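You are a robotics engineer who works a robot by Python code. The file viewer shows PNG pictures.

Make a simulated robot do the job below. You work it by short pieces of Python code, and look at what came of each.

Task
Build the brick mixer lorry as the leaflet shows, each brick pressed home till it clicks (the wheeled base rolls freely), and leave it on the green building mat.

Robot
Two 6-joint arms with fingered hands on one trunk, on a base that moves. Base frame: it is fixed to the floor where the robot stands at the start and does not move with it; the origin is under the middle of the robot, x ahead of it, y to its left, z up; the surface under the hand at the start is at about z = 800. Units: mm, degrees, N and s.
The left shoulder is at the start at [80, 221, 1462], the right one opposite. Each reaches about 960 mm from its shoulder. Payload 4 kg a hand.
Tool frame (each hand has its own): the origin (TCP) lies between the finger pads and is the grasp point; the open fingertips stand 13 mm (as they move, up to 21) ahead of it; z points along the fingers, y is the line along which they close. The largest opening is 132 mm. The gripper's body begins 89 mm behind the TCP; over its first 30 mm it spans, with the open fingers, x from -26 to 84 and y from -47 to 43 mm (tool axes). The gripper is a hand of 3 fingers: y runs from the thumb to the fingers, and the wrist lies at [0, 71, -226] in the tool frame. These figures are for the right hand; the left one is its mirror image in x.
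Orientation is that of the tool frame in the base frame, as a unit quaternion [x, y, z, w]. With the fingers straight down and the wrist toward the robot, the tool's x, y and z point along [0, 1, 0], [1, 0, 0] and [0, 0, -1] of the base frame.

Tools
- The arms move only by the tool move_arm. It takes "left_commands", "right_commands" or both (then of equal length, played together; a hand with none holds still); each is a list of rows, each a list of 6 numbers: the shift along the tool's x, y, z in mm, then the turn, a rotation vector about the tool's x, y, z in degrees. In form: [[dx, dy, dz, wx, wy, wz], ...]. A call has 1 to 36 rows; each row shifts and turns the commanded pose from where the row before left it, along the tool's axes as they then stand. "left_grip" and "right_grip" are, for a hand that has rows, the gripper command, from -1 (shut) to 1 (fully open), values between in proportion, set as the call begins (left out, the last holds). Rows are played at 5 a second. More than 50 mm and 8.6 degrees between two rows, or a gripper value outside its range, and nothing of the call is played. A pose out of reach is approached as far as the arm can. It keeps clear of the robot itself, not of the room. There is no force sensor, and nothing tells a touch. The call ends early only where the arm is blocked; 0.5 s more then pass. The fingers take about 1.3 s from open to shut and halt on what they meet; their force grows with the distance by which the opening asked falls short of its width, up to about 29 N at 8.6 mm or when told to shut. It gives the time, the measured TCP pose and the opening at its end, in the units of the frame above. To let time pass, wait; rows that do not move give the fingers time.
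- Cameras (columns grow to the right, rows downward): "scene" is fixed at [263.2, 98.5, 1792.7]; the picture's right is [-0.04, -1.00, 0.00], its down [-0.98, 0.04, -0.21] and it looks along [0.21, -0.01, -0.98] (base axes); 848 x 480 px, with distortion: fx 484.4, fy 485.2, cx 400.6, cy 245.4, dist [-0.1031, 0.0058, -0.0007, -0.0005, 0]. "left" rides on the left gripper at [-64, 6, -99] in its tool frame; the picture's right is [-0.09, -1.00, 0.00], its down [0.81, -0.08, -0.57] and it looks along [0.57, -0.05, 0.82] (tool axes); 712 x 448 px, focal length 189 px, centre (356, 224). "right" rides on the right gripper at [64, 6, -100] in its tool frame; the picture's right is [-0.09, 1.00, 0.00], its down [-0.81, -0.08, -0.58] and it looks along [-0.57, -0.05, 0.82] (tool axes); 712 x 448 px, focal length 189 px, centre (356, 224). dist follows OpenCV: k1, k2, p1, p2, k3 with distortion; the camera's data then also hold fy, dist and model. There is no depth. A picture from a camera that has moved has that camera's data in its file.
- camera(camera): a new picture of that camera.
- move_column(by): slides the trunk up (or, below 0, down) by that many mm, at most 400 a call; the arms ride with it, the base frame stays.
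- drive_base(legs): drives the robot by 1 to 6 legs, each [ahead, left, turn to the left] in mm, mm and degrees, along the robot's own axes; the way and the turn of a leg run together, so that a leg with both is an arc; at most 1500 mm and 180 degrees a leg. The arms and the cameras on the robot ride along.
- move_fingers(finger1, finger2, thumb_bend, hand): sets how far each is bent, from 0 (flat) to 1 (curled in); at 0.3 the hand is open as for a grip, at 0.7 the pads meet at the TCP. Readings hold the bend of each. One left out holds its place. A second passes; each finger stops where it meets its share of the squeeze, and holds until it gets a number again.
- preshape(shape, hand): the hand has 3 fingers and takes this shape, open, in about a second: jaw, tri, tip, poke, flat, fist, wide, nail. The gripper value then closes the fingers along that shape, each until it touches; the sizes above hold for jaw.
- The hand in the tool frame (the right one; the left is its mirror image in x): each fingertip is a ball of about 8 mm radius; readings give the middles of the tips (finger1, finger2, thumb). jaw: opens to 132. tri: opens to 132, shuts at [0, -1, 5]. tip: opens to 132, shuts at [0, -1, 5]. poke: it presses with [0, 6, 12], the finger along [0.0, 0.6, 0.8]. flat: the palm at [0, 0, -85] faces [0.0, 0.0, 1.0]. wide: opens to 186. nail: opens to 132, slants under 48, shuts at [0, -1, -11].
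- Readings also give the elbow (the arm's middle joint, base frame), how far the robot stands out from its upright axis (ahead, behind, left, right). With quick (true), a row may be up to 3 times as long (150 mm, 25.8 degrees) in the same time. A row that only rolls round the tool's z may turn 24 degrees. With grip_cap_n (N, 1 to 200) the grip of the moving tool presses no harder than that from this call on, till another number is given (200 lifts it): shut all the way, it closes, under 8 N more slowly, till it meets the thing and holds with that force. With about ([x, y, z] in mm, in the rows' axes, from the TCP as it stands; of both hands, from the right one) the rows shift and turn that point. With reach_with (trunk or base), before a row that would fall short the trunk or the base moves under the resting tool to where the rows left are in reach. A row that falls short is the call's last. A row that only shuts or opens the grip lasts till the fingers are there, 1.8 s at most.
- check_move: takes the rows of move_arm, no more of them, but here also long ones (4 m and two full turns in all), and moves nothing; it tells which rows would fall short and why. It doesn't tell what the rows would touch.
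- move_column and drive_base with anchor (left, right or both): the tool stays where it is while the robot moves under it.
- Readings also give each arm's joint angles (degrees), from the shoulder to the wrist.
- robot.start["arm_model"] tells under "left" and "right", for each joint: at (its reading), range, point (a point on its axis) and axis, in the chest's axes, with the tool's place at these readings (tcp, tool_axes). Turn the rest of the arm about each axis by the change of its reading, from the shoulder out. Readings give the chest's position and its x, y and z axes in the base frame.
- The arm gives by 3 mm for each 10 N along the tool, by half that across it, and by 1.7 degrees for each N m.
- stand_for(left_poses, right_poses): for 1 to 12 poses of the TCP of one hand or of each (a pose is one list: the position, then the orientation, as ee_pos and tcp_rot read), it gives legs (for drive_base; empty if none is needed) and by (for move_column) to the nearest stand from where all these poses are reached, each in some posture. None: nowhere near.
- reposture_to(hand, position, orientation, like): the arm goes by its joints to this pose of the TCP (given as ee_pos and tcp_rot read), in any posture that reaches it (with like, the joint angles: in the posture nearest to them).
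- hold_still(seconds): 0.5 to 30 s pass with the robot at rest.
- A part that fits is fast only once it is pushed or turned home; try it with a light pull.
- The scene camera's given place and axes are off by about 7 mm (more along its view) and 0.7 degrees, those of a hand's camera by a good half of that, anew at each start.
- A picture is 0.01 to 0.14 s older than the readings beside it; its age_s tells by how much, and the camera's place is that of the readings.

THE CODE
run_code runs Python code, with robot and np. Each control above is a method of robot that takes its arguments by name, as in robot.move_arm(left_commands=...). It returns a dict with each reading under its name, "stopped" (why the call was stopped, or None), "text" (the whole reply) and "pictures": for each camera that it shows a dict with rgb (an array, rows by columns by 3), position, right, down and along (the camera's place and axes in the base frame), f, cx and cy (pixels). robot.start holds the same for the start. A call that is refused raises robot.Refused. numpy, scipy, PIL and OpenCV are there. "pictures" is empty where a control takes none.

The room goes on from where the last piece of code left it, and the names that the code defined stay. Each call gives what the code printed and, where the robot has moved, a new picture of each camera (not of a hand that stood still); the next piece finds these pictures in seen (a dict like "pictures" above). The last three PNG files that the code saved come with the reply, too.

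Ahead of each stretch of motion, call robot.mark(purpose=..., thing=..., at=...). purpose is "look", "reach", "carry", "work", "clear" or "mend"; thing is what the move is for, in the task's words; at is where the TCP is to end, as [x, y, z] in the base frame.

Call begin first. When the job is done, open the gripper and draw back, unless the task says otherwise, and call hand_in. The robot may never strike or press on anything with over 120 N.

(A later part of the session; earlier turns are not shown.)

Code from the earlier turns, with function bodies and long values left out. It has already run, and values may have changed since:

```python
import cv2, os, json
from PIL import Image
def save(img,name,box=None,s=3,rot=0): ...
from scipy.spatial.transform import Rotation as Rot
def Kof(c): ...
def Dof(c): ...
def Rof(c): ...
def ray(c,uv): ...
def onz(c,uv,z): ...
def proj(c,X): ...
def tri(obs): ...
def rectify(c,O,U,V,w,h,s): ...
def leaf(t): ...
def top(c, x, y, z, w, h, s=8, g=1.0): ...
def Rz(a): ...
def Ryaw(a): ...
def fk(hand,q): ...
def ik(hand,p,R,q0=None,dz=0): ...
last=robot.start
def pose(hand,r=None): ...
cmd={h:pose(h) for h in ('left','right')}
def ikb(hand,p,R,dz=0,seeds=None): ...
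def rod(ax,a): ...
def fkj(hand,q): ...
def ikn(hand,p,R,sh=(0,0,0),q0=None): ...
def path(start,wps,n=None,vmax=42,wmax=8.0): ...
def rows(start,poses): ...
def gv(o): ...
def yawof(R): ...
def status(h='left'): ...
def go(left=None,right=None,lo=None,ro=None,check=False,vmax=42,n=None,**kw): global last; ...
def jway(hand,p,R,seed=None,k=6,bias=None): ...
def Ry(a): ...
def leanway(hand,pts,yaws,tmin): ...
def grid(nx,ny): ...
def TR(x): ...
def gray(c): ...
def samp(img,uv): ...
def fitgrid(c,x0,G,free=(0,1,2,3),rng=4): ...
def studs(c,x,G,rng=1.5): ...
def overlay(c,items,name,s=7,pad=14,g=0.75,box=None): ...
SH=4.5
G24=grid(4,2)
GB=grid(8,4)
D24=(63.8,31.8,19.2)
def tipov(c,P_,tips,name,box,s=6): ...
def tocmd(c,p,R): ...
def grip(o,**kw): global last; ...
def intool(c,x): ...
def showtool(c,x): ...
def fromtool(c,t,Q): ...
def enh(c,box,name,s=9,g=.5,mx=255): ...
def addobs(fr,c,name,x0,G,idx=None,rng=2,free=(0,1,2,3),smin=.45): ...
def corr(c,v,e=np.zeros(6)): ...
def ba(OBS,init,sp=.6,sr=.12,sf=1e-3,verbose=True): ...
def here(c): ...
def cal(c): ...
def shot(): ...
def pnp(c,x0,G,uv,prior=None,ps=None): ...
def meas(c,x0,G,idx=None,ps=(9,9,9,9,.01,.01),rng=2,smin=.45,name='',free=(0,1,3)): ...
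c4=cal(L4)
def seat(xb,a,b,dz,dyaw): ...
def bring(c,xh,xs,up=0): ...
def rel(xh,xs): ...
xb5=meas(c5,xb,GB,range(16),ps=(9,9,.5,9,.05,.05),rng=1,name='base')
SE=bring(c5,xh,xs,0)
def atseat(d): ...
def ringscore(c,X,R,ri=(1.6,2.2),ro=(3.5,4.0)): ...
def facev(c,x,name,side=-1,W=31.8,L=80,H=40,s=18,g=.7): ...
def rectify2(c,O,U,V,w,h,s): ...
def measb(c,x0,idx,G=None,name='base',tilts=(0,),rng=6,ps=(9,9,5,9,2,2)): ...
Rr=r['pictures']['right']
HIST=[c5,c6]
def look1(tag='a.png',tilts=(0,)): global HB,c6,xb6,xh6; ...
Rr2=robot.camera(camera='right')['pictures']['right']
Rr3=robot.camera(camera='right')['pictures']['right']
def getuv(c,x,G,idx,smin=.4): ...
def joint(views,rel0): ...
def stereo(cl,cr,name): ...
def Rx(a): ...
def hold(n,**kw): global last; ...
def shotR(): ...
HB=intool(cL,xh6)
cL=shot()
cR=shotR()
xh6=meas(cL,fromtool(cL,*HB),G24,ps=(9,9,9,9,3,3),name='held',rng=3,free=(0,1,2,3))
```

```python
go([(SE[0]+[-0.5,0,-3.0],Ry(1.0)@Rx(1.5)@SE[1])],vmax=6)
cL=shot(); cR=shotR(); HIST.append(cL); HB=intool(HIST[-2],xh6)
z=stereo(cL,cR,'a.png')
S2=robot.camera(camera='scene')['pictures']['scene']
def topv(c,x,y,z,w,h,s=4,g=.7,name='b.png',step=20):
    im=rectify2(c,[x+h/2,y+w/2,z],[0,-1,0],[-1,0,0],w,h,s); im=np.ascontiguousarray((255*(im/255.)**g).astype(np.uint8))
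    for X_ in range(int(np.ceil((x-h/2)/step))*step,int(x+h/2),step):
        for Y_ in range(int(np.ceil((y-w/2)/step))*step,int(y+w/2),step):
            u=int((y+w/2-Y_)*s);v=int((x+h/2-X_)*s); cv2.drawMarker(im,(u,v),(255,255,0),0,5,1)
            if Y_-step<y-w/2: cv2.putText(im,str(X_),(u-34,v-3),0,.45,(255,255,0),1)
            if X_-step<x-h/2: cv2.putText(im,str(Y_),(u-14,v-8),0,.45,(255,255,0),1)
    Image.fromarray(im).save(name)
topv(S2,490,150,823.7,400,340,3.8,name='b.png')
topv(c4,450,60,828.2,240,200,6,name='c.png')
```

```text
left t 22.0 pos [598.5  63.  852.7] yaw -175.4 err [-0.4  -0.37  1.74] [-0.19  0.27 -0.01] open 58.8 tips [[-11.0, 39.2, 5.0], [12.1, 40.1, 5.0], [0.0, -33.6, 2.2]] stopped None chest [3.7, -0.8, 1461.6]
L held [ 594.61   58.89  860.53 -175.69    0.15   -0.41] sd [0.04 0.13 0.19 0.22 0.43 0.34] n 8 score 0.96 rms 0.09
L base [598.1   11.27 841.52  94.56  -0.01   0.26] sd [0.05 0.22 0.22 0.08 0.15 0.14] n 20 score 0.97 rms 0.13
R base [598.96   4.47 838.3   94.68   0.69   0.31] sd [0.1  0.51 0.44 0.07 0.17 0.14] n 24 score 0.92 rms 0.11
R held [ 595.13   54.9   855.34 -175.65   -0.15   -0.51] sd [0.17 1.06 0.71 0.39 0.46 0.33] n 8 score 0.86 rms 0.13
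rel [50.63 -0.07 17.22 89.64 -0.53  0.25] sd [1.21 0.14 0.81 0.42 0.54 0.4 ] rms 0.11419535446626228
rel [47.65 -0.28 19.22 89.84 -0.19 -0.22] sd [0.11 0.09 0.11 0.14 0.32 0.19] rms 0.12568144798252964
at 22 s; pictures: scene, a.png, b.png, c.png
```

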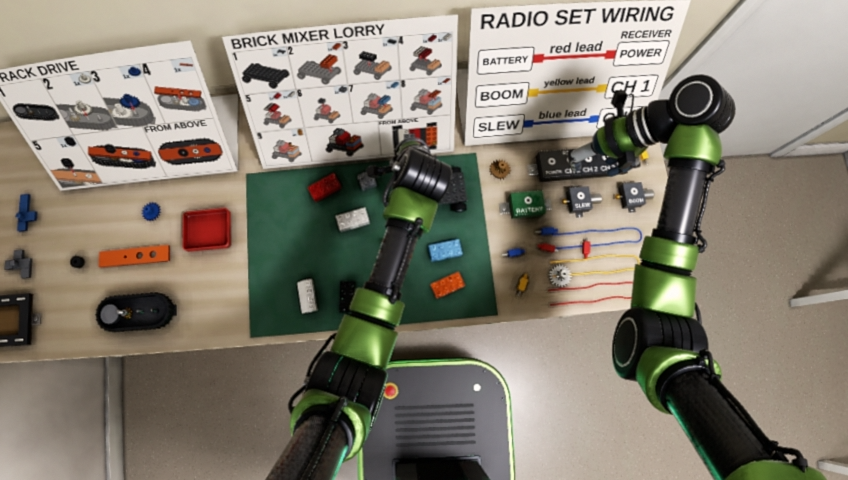

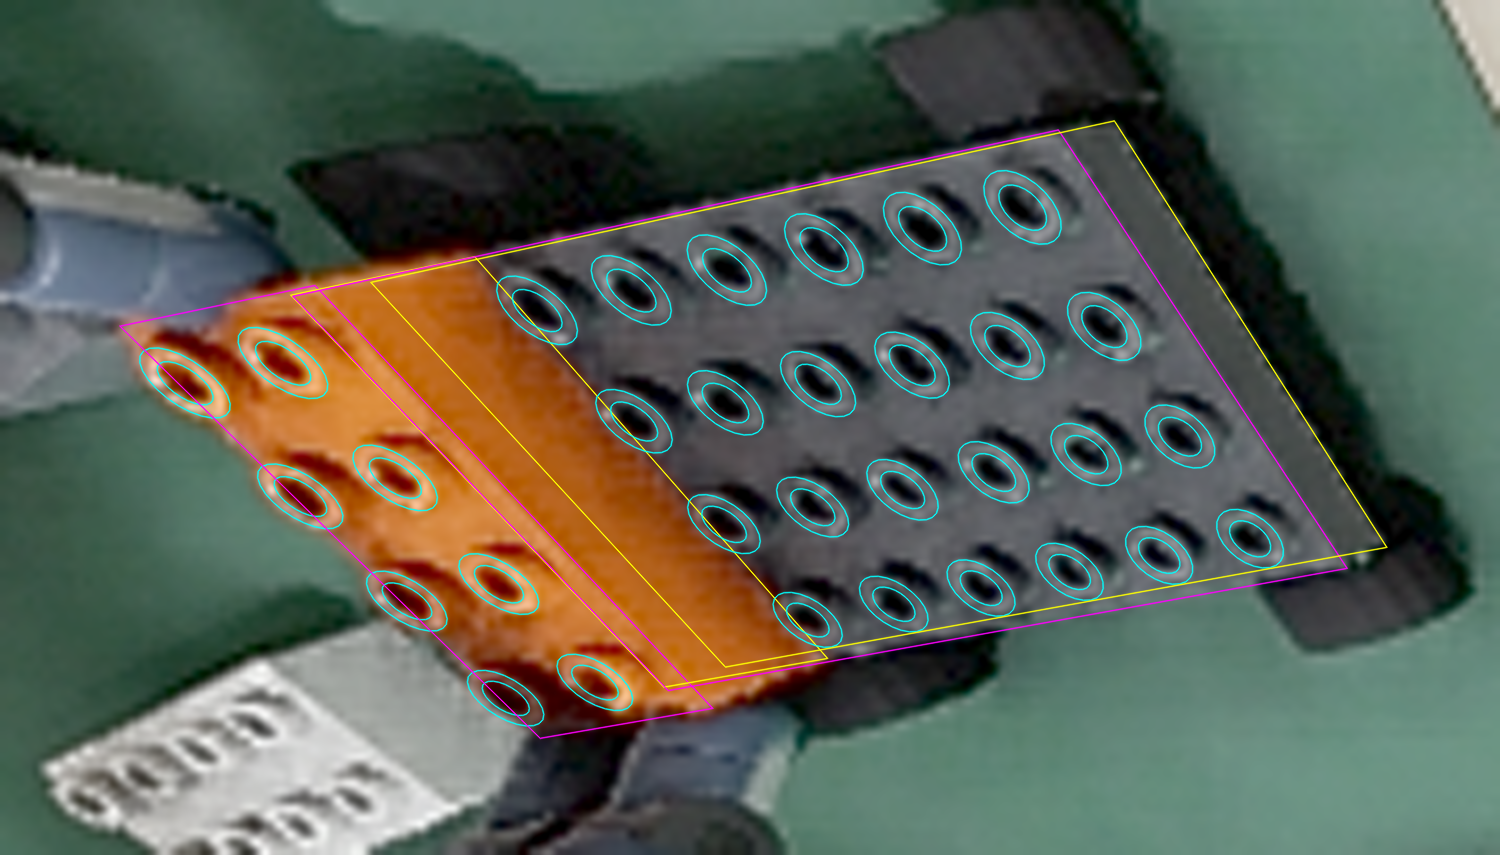

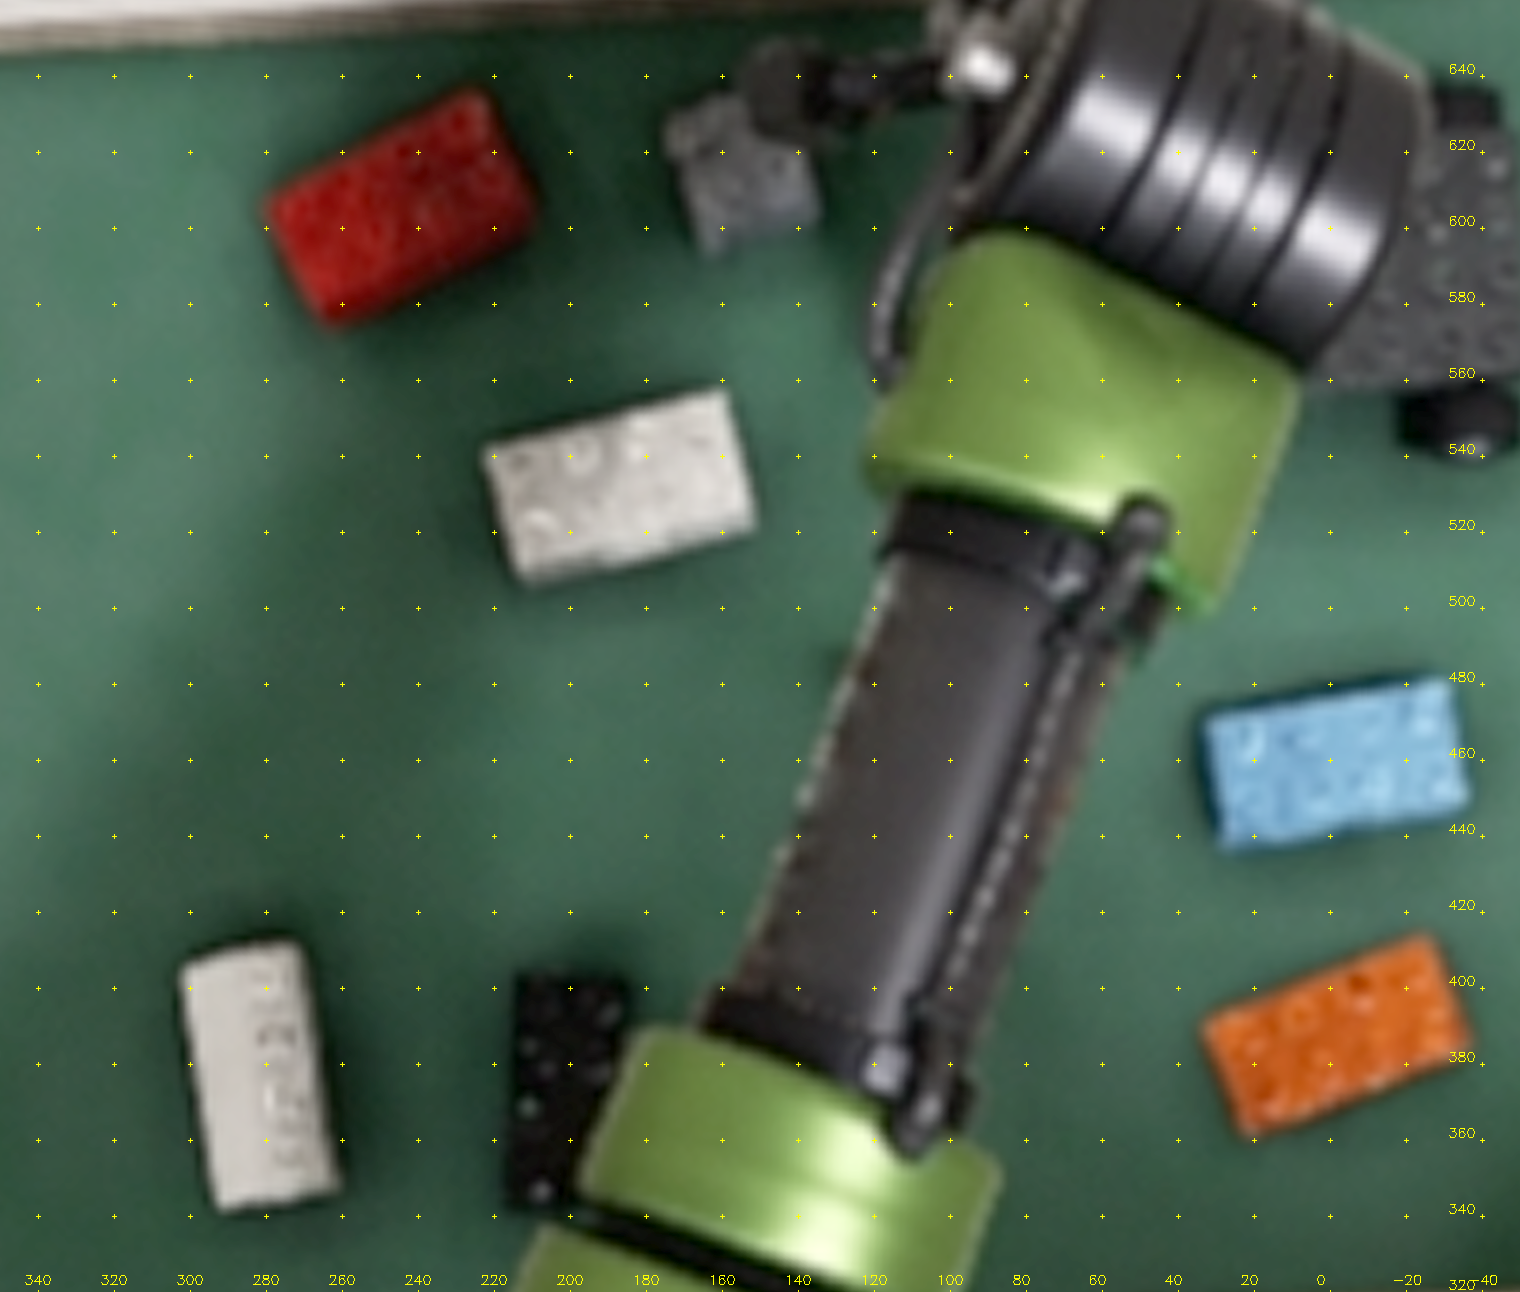

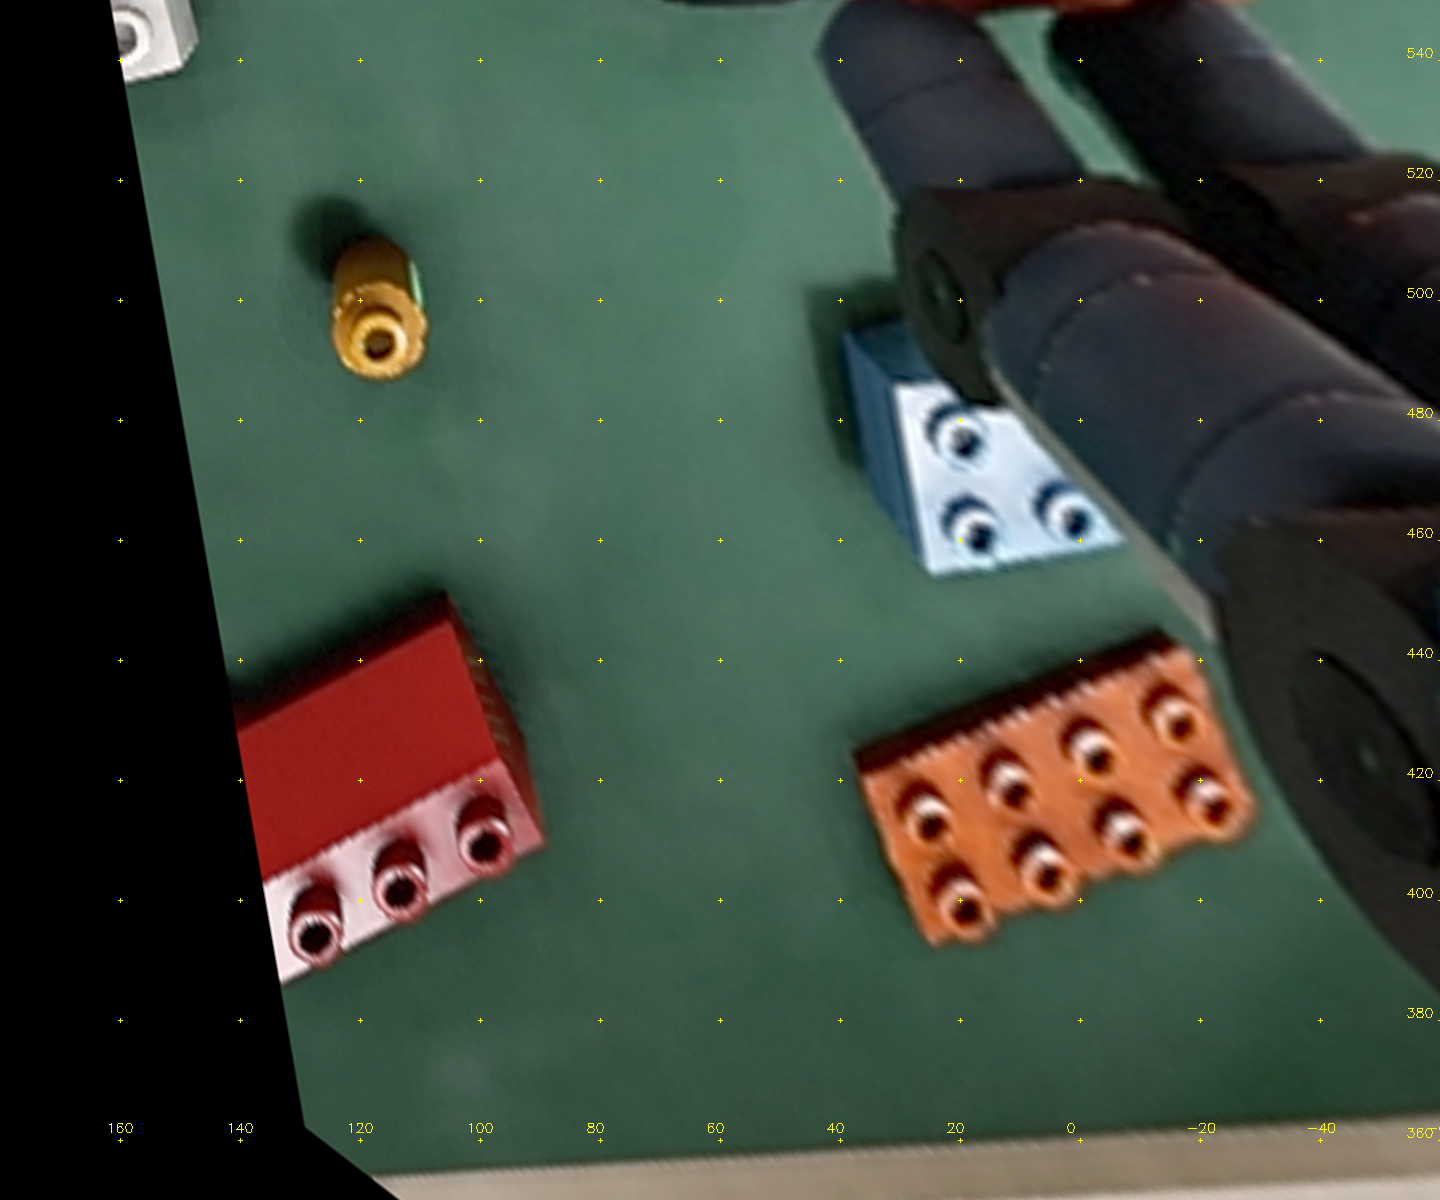

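```python
p0,R0_=cmd['left']
end=tocmd(cL,(384,198,890),Ryaw(-91.5))
W=[(p0+[0,0,3],R0_),(p0+[-3,3,45],Ryaw(-173)),(np.array([490,135,915.]),Ryaw(-133)),end]
def leave(W,lo,pre=1,check=False,vmax=42):
    """open, wait a row, then follow W"""
    global last
    Pt=path(cmd['left'],W,vmax=vmax); rr=[[0.]*6]*pre+rows(cmd['left'],Pt)
    t=robot.check_move(left_commands=rr)['text']
    if check or 'every row' not in t: print(len(rr),t); return
    last=robot.move_arm(left_commands=rr,left_grip=gv(lo)); cmd['left']=Pt[-1]; status()
    if last['stopped']: print(last['text'])
robot.mark(purpose="reach",thing="black brick",at=[384,197,824])
leave(W,78,pre=2)
c7=shot(); print(here(c7)[0],yawof(here(c7)[1]))
topv(c7,395,200,828.2,240,150,6,g=.55,name='a.png')
```

```text
left t 26.1 pos [384.2 198.9 888.7] yaw -91.5 err [-0.6  -0.13  1.05] [ 0.27  0.07 -0.11] open 77.5 tips [[-11.7, 46.9, 5.2], [11.7, 47.0, 4.8], [0.1, -48.6, 4.2]] stopped None chest [2.9, -0.2, 1463.5]
[383.8  199.79 888.03] -91.46799424729932
at 26 s; pictures: scene, left, a.png
```

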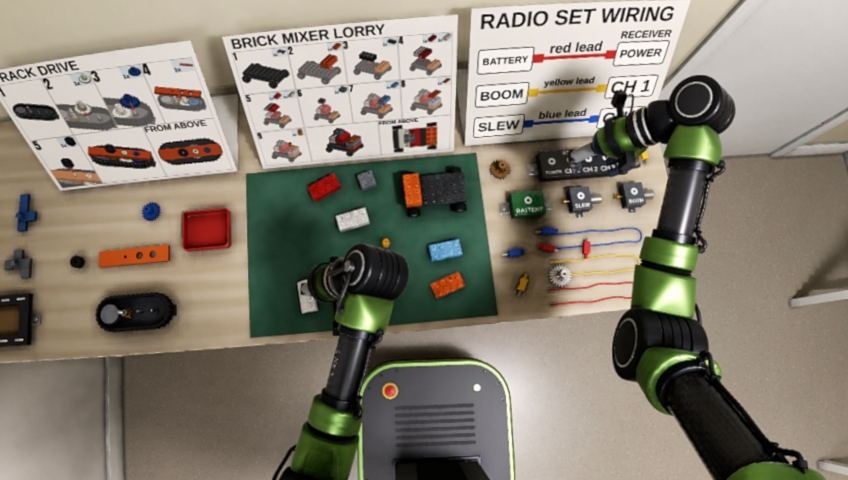

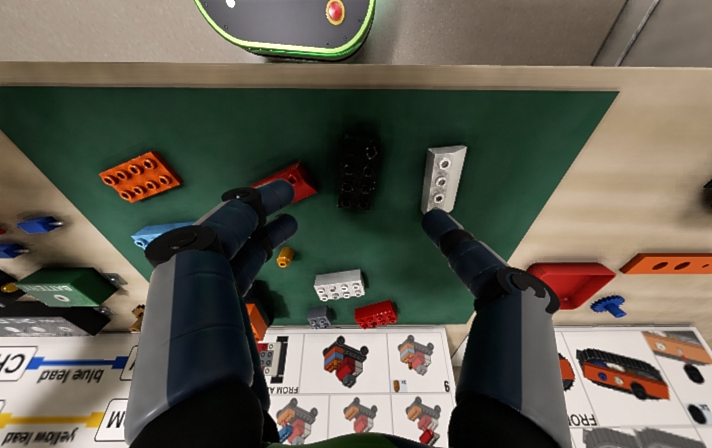

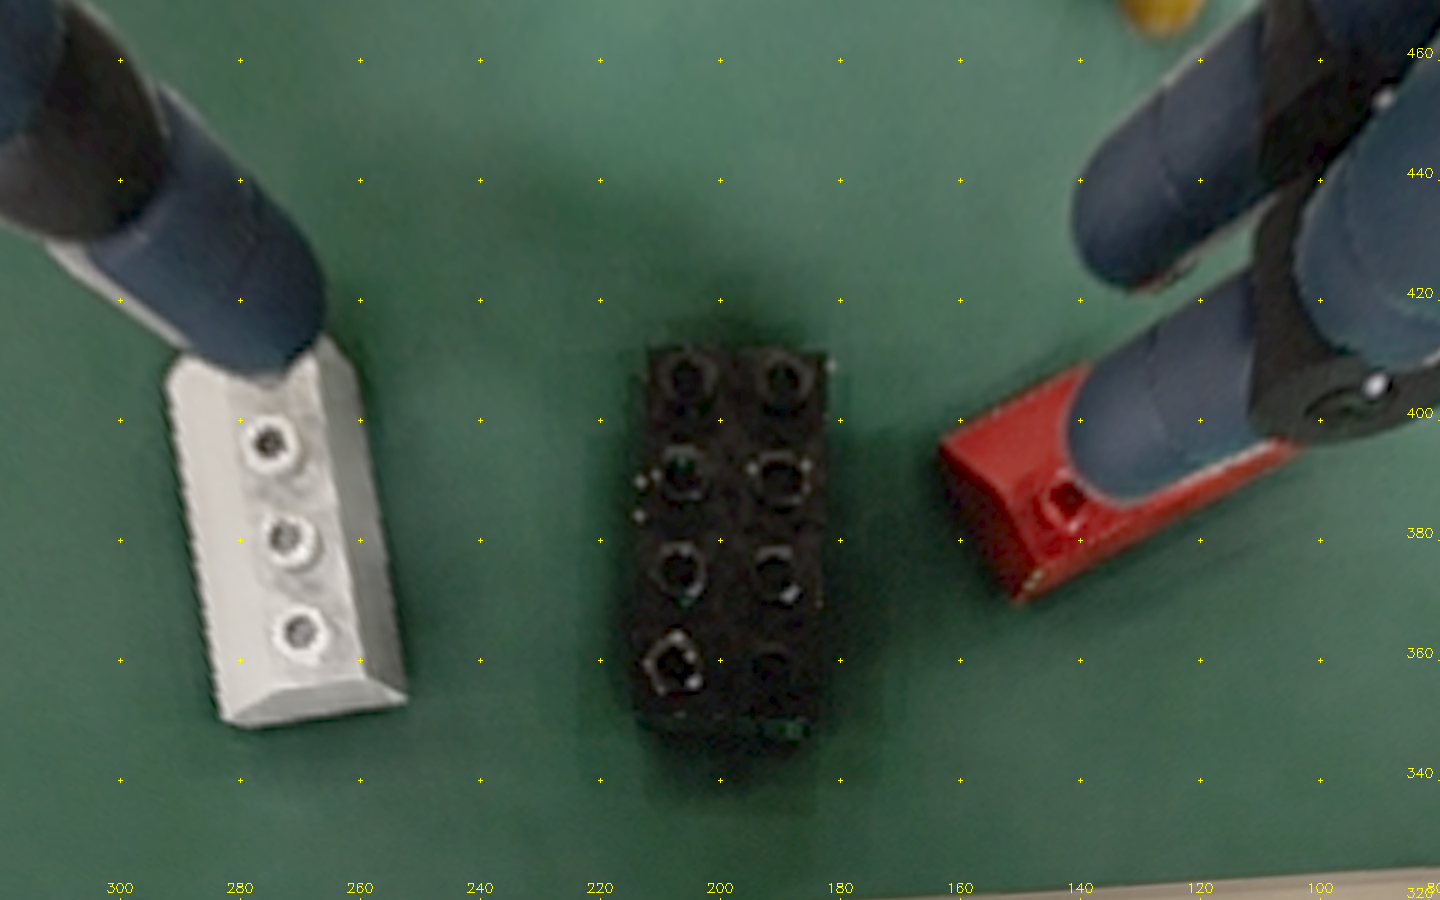

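```python
def shotN(n=4):
    cs=[robot.camera(camera='left')['pictures']['left'] for _ in range(n)]
    c=dict(cs[-1]); c['rgb']=np.mean([k['rgb'].astype(float) for k in cs],0)
    print('frames differ',np.abs(cs[0]['rgb'].astype(float)-cs[-1]['rgb']).mean().round(2),cs[0]['position']-cs[-1]['position'])
    return cal(c)
c7=shotN(6)
xk=meas(c7,[383,198.5,828.2,-2.5],G24,ps=(9,9,.7,9,.01,.01),smin=.15,name='black')
overlay(c7,[(xk,G24,D24)],'a.png',s=12,g=.45)
G14=grid(4,1)
xws=meas(c7,[388.5,274,828.2,9.5],G14,[0,1,2],ps=(9,9,.7,9,.01,.01),name='white slope studs')
xpl=meas(c7,[400,-3,815.4,-67],G24,ps=(9,9,9,9,.01,.01),rng=6,name='plate')
overlay(c7,[(xpl,G24,(63.8,31.8,6.4))],'b.png',s=12)
```

```text
frames differ 11.37 [0. 0. 0.]
black [382.58 198.44 828.71  -2.29  -0.     0.  ] sd [0.16 0.06 0.42 0.16 0.01 0.01] n 8 score 0.58 rms 0.23
white slope studs [388.33 274.   828.01   9.17   0.     0.  ] sd [0.23 0.31 0.59 0.33 0.01 0.01] n 3 score 0.92 rms 0.02
plate [401.52  -6.75 815.89 -68.02  -0.     0.  ] sd [0.24 0.58 0.5  0.12 0.01 0.01] n 8 score 0.93 rms 0.06
at 26 s; pictures: a.png, b.png
```

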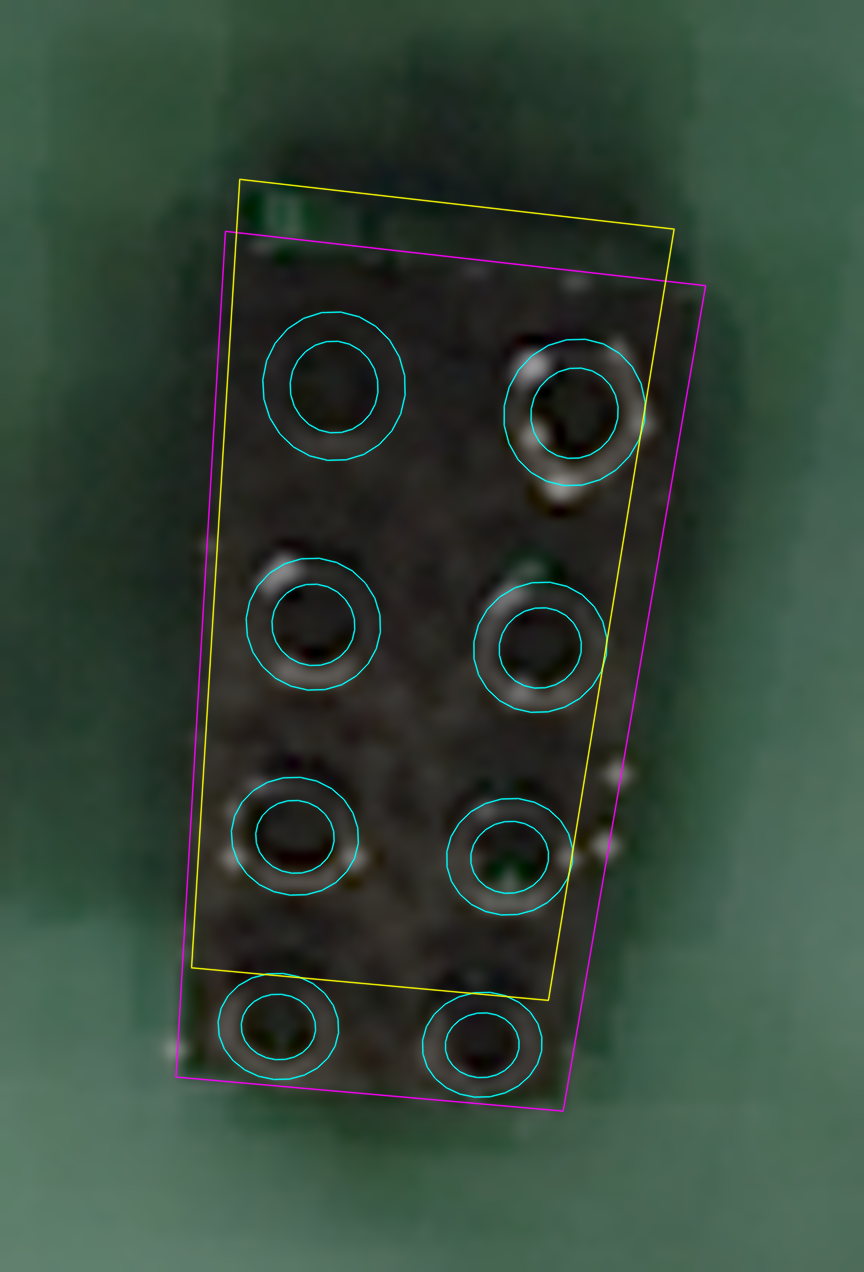

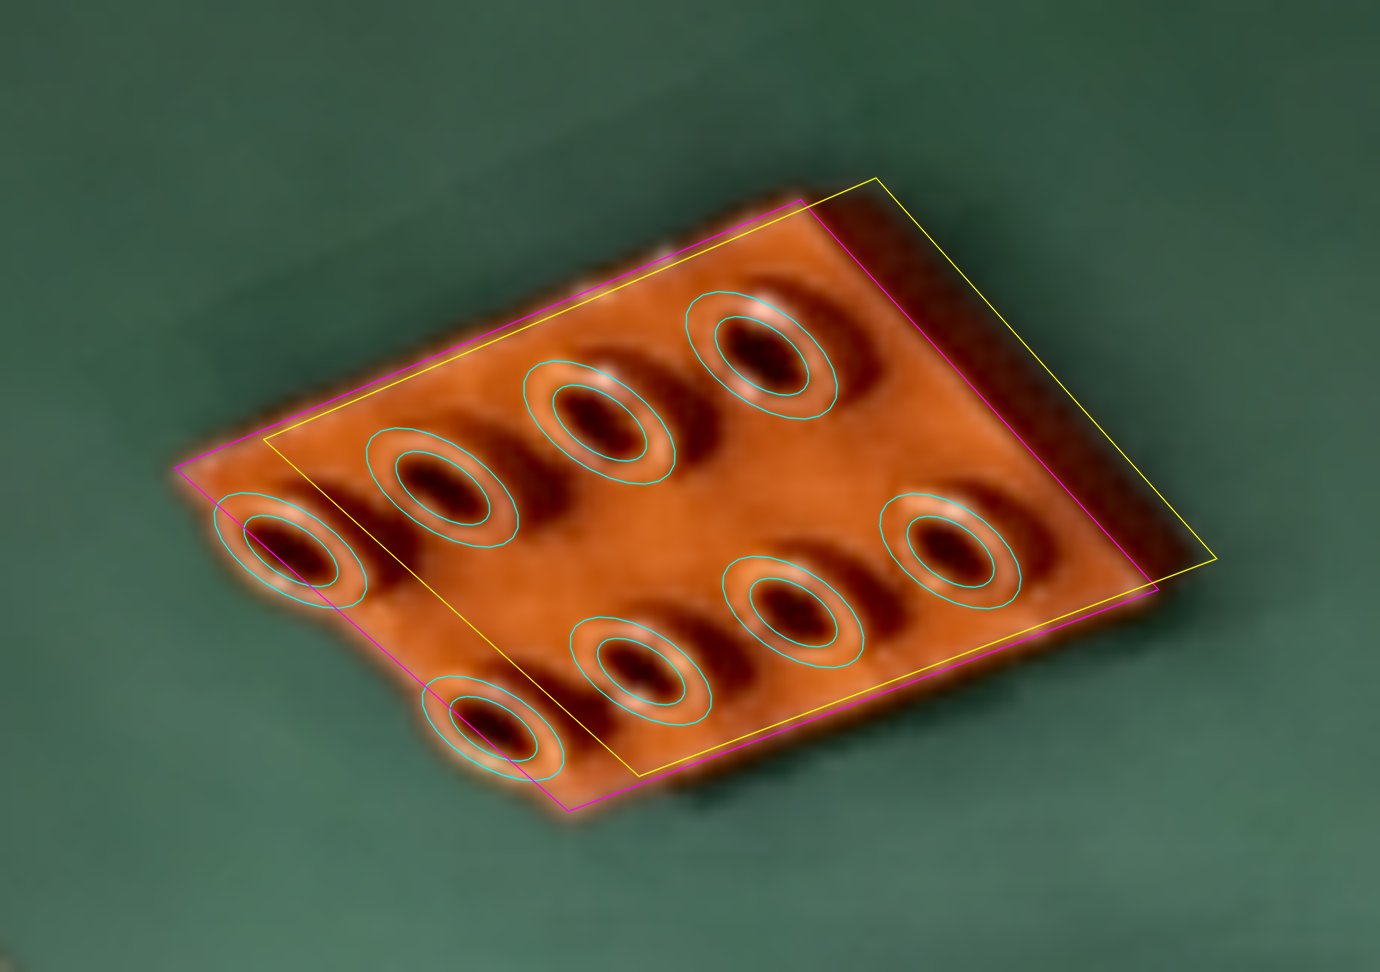

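```python
def graspcmd(c,x,t,yaw):
    R=Ryaw(yaw); return tocmd(c,np.array(x[:3])-R@np.array(t,float),R)
go([graspcmd(c7,[382.6,198.4,828.5],(0,1.0,-4.0),-92.3)],lo=46,vmax=22)
c8=shotN(3)
xk=meas(c8,xk,G24,ps=(9,9,1.5,9,.01,.01),smin=.15,name='black'); showtool(c8,xk)
overlay(c8,[(xk,G24,D24)],'a.png',s=10,g=.45,pad=40)
```

```text
left t 27.3 pos [380.8 199.3 824.3] yaw -92.5 err [-2.84  0.66  0.18] [ 0.06  0.04 -0.31] open 41.7 tips [[-12.2, 28.1, 5.8], [11.6, 27.9, 5.4], [0.2, -28.2, 2.8]] stopped None chest [2.9, -0.2, 1463.5]
frames differ 3.59 [0. 0. 0.]
black [382.68 196.81 828.34  -1.61   0.    -0.  ] sd [0.13 0.04 0.2  0.11 0.01 0.01] n 8 score 0.72 rms 0.14
  in tool [ 0.73  2.15 -4.49] axis angle 90.86 normal tilt x,y 0.15 0.38
at 27 s; pictures: scene, left, a.png
```

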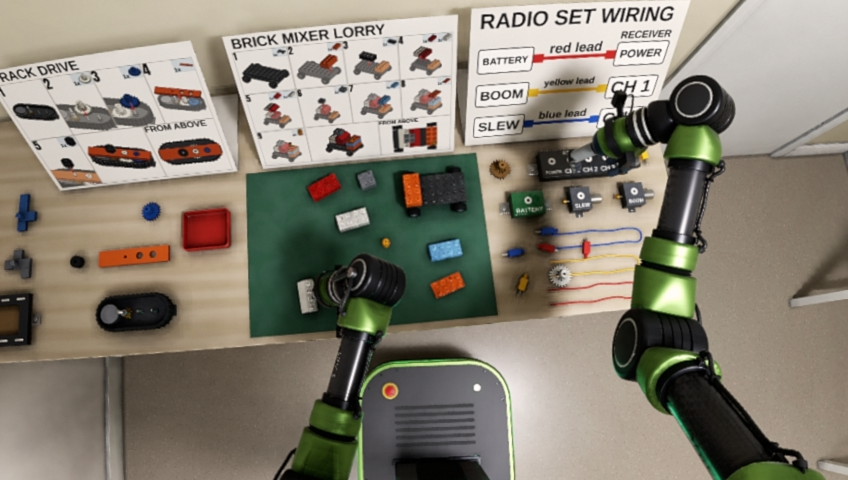

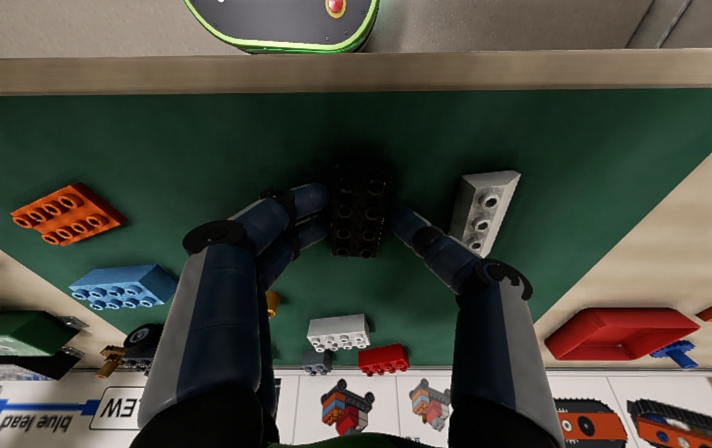

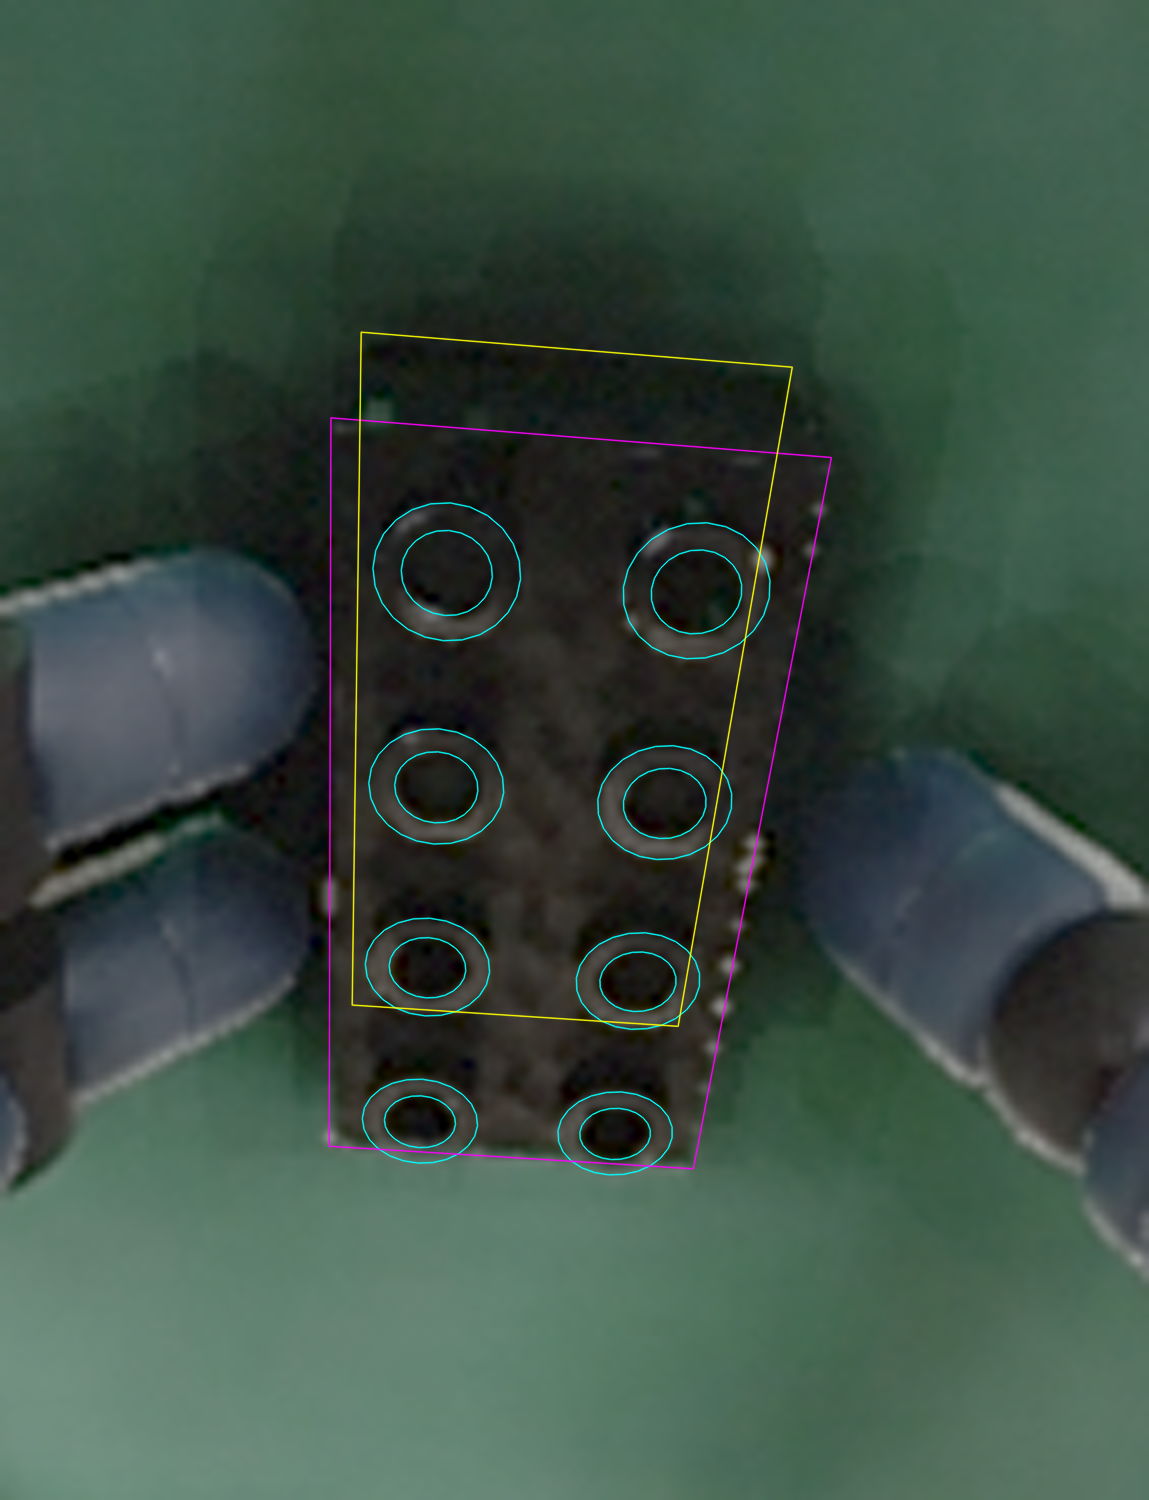

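```python
grip(0)
c9=shotN(3)
xk=meas(c9,xk,G24,ps=(9,9,3,9,1,1),smin=.15,name='black',rng=3); showtool(c9,xk); HB=intool(c9,xk)
overlay(c9,[(xk,G24,D24)],'a.png',s=10,g=.45,pad=40)
```

```text
left t 28.8 pos [381.1 199.4 824.3] yaw -92.5 err [-2.54  0.76  0.18] [ 0.06  0.04 -0.31] open 28.7 tips [[-12.3, 21.7, 4.7], [12.2, 21.9, 4.2], [-0.4, -20.9, 2.9]] stopped None chest [3.0, -0.2, 1463.5]
frames differ 0.85 [0. 0. 0.]
black [383.81 197.25 828.32  -2.37   2.6   -1.17] sd [0.22 0.04 0.33 0.11 0.46 0.34] n 8 score 0.69 rms 0.09
  in tool [ 1.59  1.79 -4.42] axis angle 90.08 normal tilt x,y -0.98 2.96
at 29 s; pictures: scene, left, a.png
```

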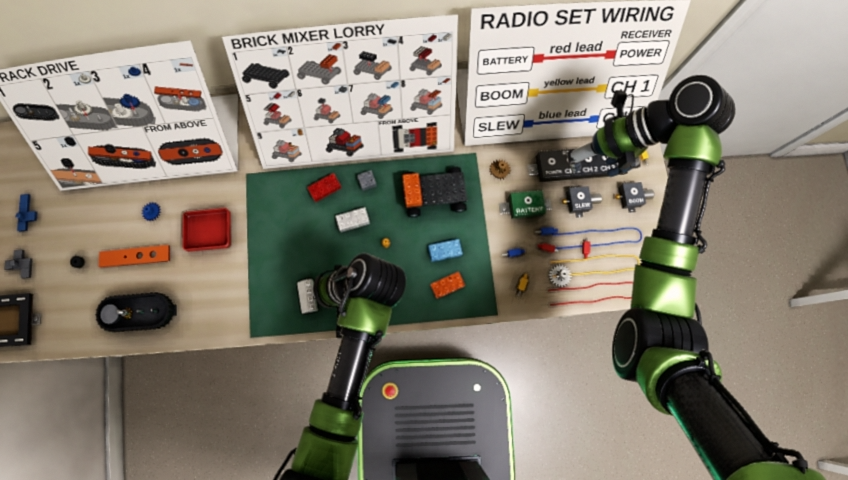

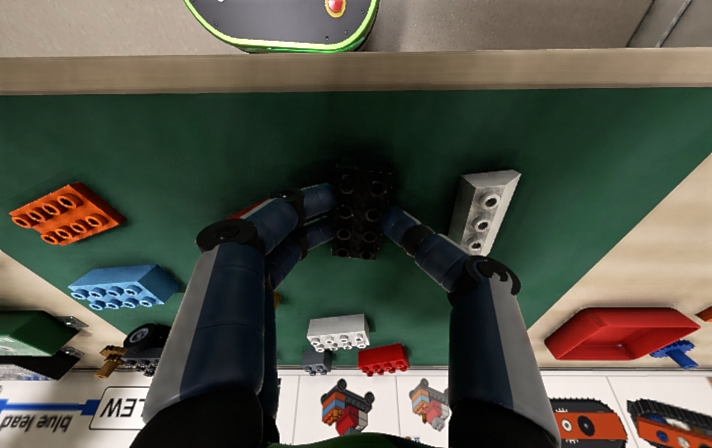

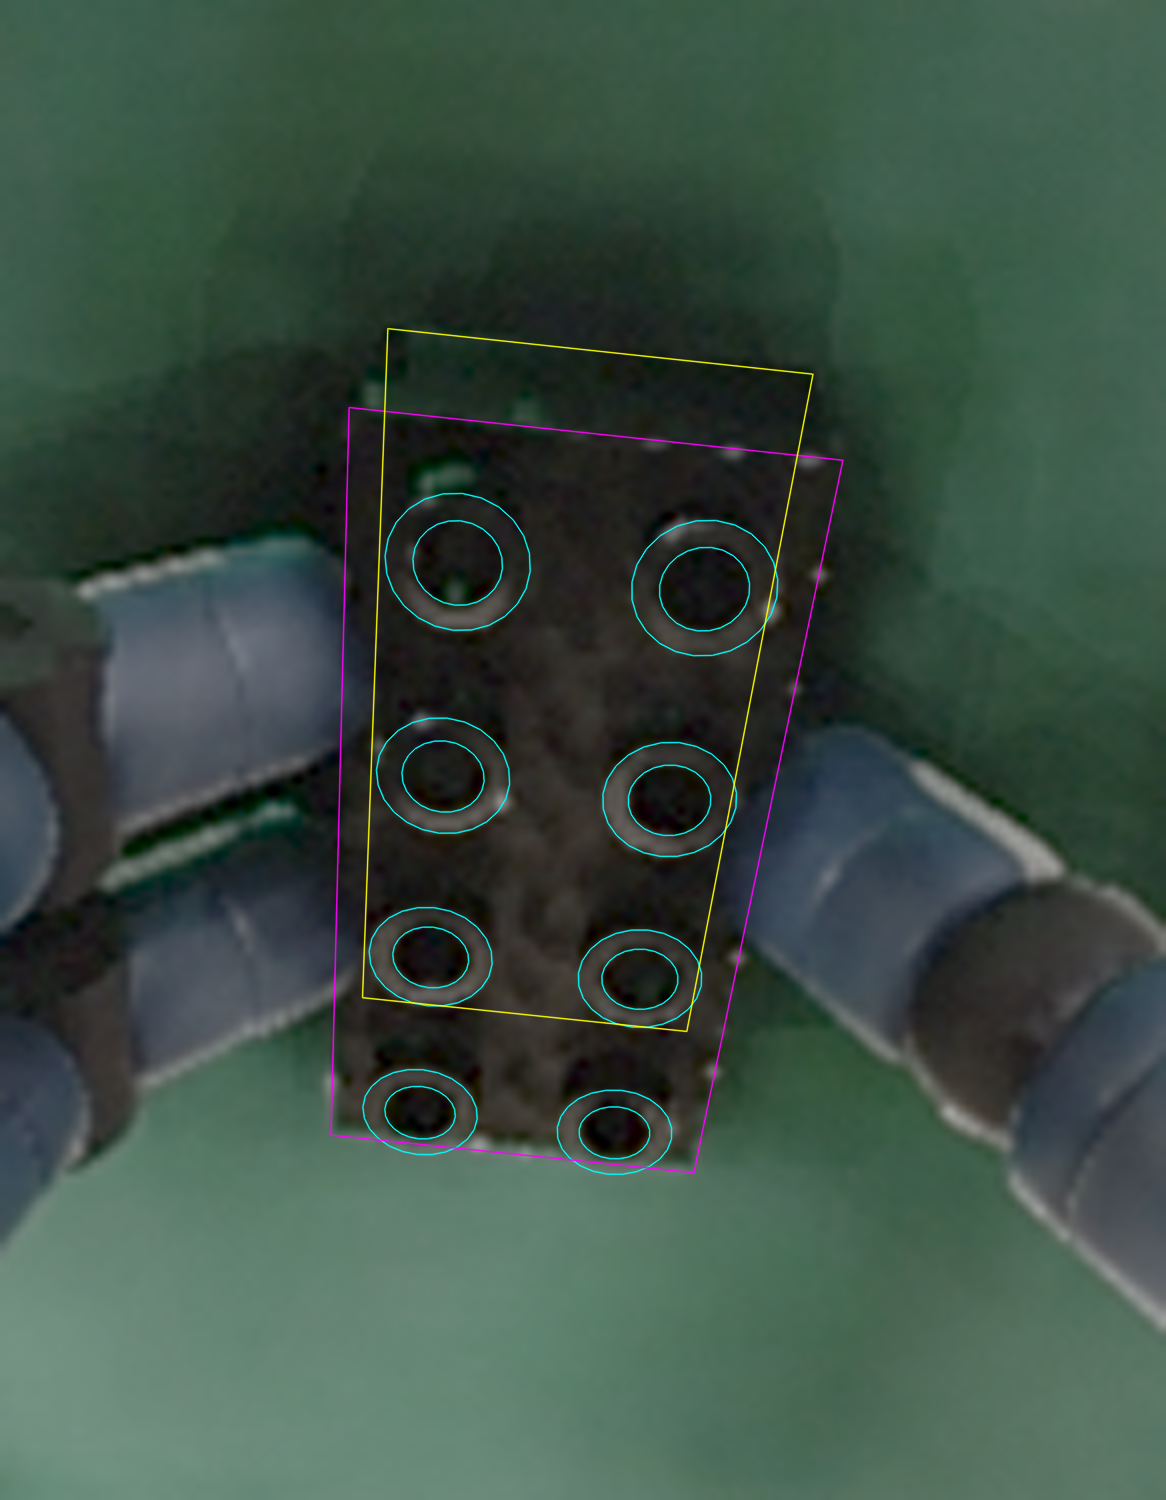

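```python
# the model so far, in the base's axes: name, a, b, stud-top height, turn, studs, size
ASM=[('base',0,0,0,0,GB,(127.8,63.8,9.6)),('orange',48,0,19.2,90,G24,D24)]
def asmstuds(): 
    return np.vstack([np.array([a,b,z])+G@Rz(t).T for n,a,b,z,t,G,d in ASM])
def hitbox(o,X,p,R,d,m=.6):
    """does the segment from o to each X cross the box (pose p,R; stud-top origin)?"""
    a=R.T@(o-p); B=(X-p)@R; D=B-a; lo=np.array([-d[0]/2-m,-d[1]/2-m,-SH-d[2]]); hi=np.array([d[0]/2+m,d[1]/2+m,-SH+.5])
    with np.errstate(all='ignore'):
        t1=(lo-a)/D; t2=(hi-a)/D
    tn=np.minimum(t1,t2).max(1); tf=np.maximum(t1,t2).min(1)
    return (tn<tf)&(tn<1)&(tf>0)
def hitfing(c,X,tips):
    hp,hR=here(c); o=np.array(c['position']); out=np.zeros(len(X),bool); D=X-o; Ln=np.linalg.norm(D,axis=1); D=D/Ln[:,None]
    for t in tips:
        s=np.sign(t[1]); K=np.array([t,[t[0],t[1]+s*11,-20],[t[0],s*(abs(t[1])*.7+28),-45],[t[0],s*38,-90]])
        for a,b,r in zip(K,K[1:],(8.5,10.5,12)):
            for u in np.linspace(0,1,6):
                q=hp+hR@(a+(b-a)*u)-o; al=D@q; out|=(q@q-al**2<r*r)&(al<Ln)
    return out
def visible(c,xb,held=None,tips=None):
    p,R=TR(xb); S=asmstuds(); o=np.array(c['position']); ok=np.ones(len(S),bool)
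    for off in ([4,0,0],[-4,0,0],[0,4,0],[0,-4,0]):
        X=p+(S+off)@R.T
        for n,a,b,z,t,G,d in ASM: ok&=~hitbox(o,X,p+R@np.array([a,b,z]),R@Rz(t),d)
        if held is not None: ok&=~hitbox(o,X,*TR(held[0]),held[1],m=1.5)
        if tips is not None: ok&=~hitfing(c,X,tips)
    uv=proj(c,p+S@R.T); ok&=(uv[:,0]>8)&(uv[:,0]<704)&(uv[:,1]>8)&(uv[:,1]<440)
    return S[ok]
def asmitems(xb):
    p,R=TR(xb); out=[]
    for n,a,b,z,t,G,d in ASM: out.append((xof(p+R@np.array([a,b,z]),R@Rz(t)),np.zeros((0,3)),d))
    return out
def xof(p,R):
    y=np.degrees(np.arctan2(R[1,0],R[0,0])); rv=Rot.from_matrix(Rz(-y)@R).as_rotvec(degrees=True)
    return np.r_[p,y+rv[2],rv[:2]]
def measasm(c,xb,held=None,tips=None,rng=4,ps=(9,9,1.5,9,.1,.1),name='lorry',smin=.4):
    S=visible(c,xb,held,tips); x=meas(c,np.r_[xb[:4],0,0],S,ps=ps,rng=rng,name=name,smin=smin); return x,S
def relrep(xb,xh,st,H=19.2):
    pb,Rb=TR(xb); ph,Rh=TR(xh); a,b,z,t=st
    print('  from seat (lorry axes): top',Rb.T@(ph-pb)-[a,b,z],'bottom',Rb.T@(ph-(H+SH)*Rh[:,2]-pb)-[a,b,z-H-SH],'rot',Rot.from_matrix(Rb.T@Rh@Rz(-t)).as_rotvec(degrees=True))
def see(st,G=G24,dm=D24,name='a.png',hps=(9,9,9,9,1.5,1.5),bps=(9,9,1.5,9,.1,.1),smin=.4,hidx=None,g=.55,rng=4,n=2):
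    global cc,XH,XB,HB,VS
    cc=shotN(n); HIST.append(cc)
    XH=meas(cc,fromtool(cc,*HB),G,hidx,ps=hps,name='held',rng=2,smin=smin,free=(0,1,2,3)); showtool(cc,XH); HB=intool(cc,XH)
    XB,VS=measasm(cc,XB,(XH,dm),last['left_fingertips'],ps=bps,rng=rng)
    relrep(XB,XH,st,dm[2])
    overlay(cc,[(XH,G,dm),(XB,VS,None)],name,s=10,g=g,pad=20)
XB=np.array([598.5,10.8,841.4,94.6,0,0]); ST=(-16,0,19.2,-180)
robot.mark(purpose="carry",thing="black brick",at=[600,-5,856])
p0,R0_=cmd['left']
end=bring(c9,xk,seat(XB,*ST),30)
W=[(p0+[2,-1,42],R0_),(np.array([490,100,915.]),Ryaw(-135)),(end[0]+[-14,12,20],Rz(5)@end[1]),end]
go(W,check=True); go(W)
see(ST,smin=.15,g=.45)
```

```text
13 rows: every row is in reach
left fingertips at the last pose, as now bent (base frame): [[577.0, 6.0, 883.0], [579.0, -18.0, 883.0], [620.0, -2.0, 883.0]]
left t 32.0 pos [600.1  -3.5 887.7] yaw -175.5 err [-2.43  0.29  1.34] [ 0.33 -0.16 -0.31] open 28.7 tips [[-12.3, 21.7, 4.7], [12.2, 21.9, 4.2], [-0.4, -20.9, 2.9]] stopped None chest [4.2, -0.6, 1461.7]
frames differ 3.15 [0. 0. 0.]
held [597.85  -5.77 892.61 -85.54  -0.15   1.37] sd [0.05 0.21 0.35 0.1  0.49 0.35] n 8 score 0.74 rms 0.13
  in tool [ 1.22  1.92 -4.84] axis angle 89.98 normal tilt x,y 0.01 2.56
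lorry [598.45  11.82 842.02  94.67   0.02   0.05] sd [0.08 0.04 0.19 0.08 0.1  0.1 ] n 11 score 0.79 rms 0.26
  from seat (lorry axes): top [-1.53  2.05 31.37] bottom [-0.94  2.1  31.38] rot [ 0.12 -1.42 -0.21]
at 32 s; pictures: scene, left, a.png
```

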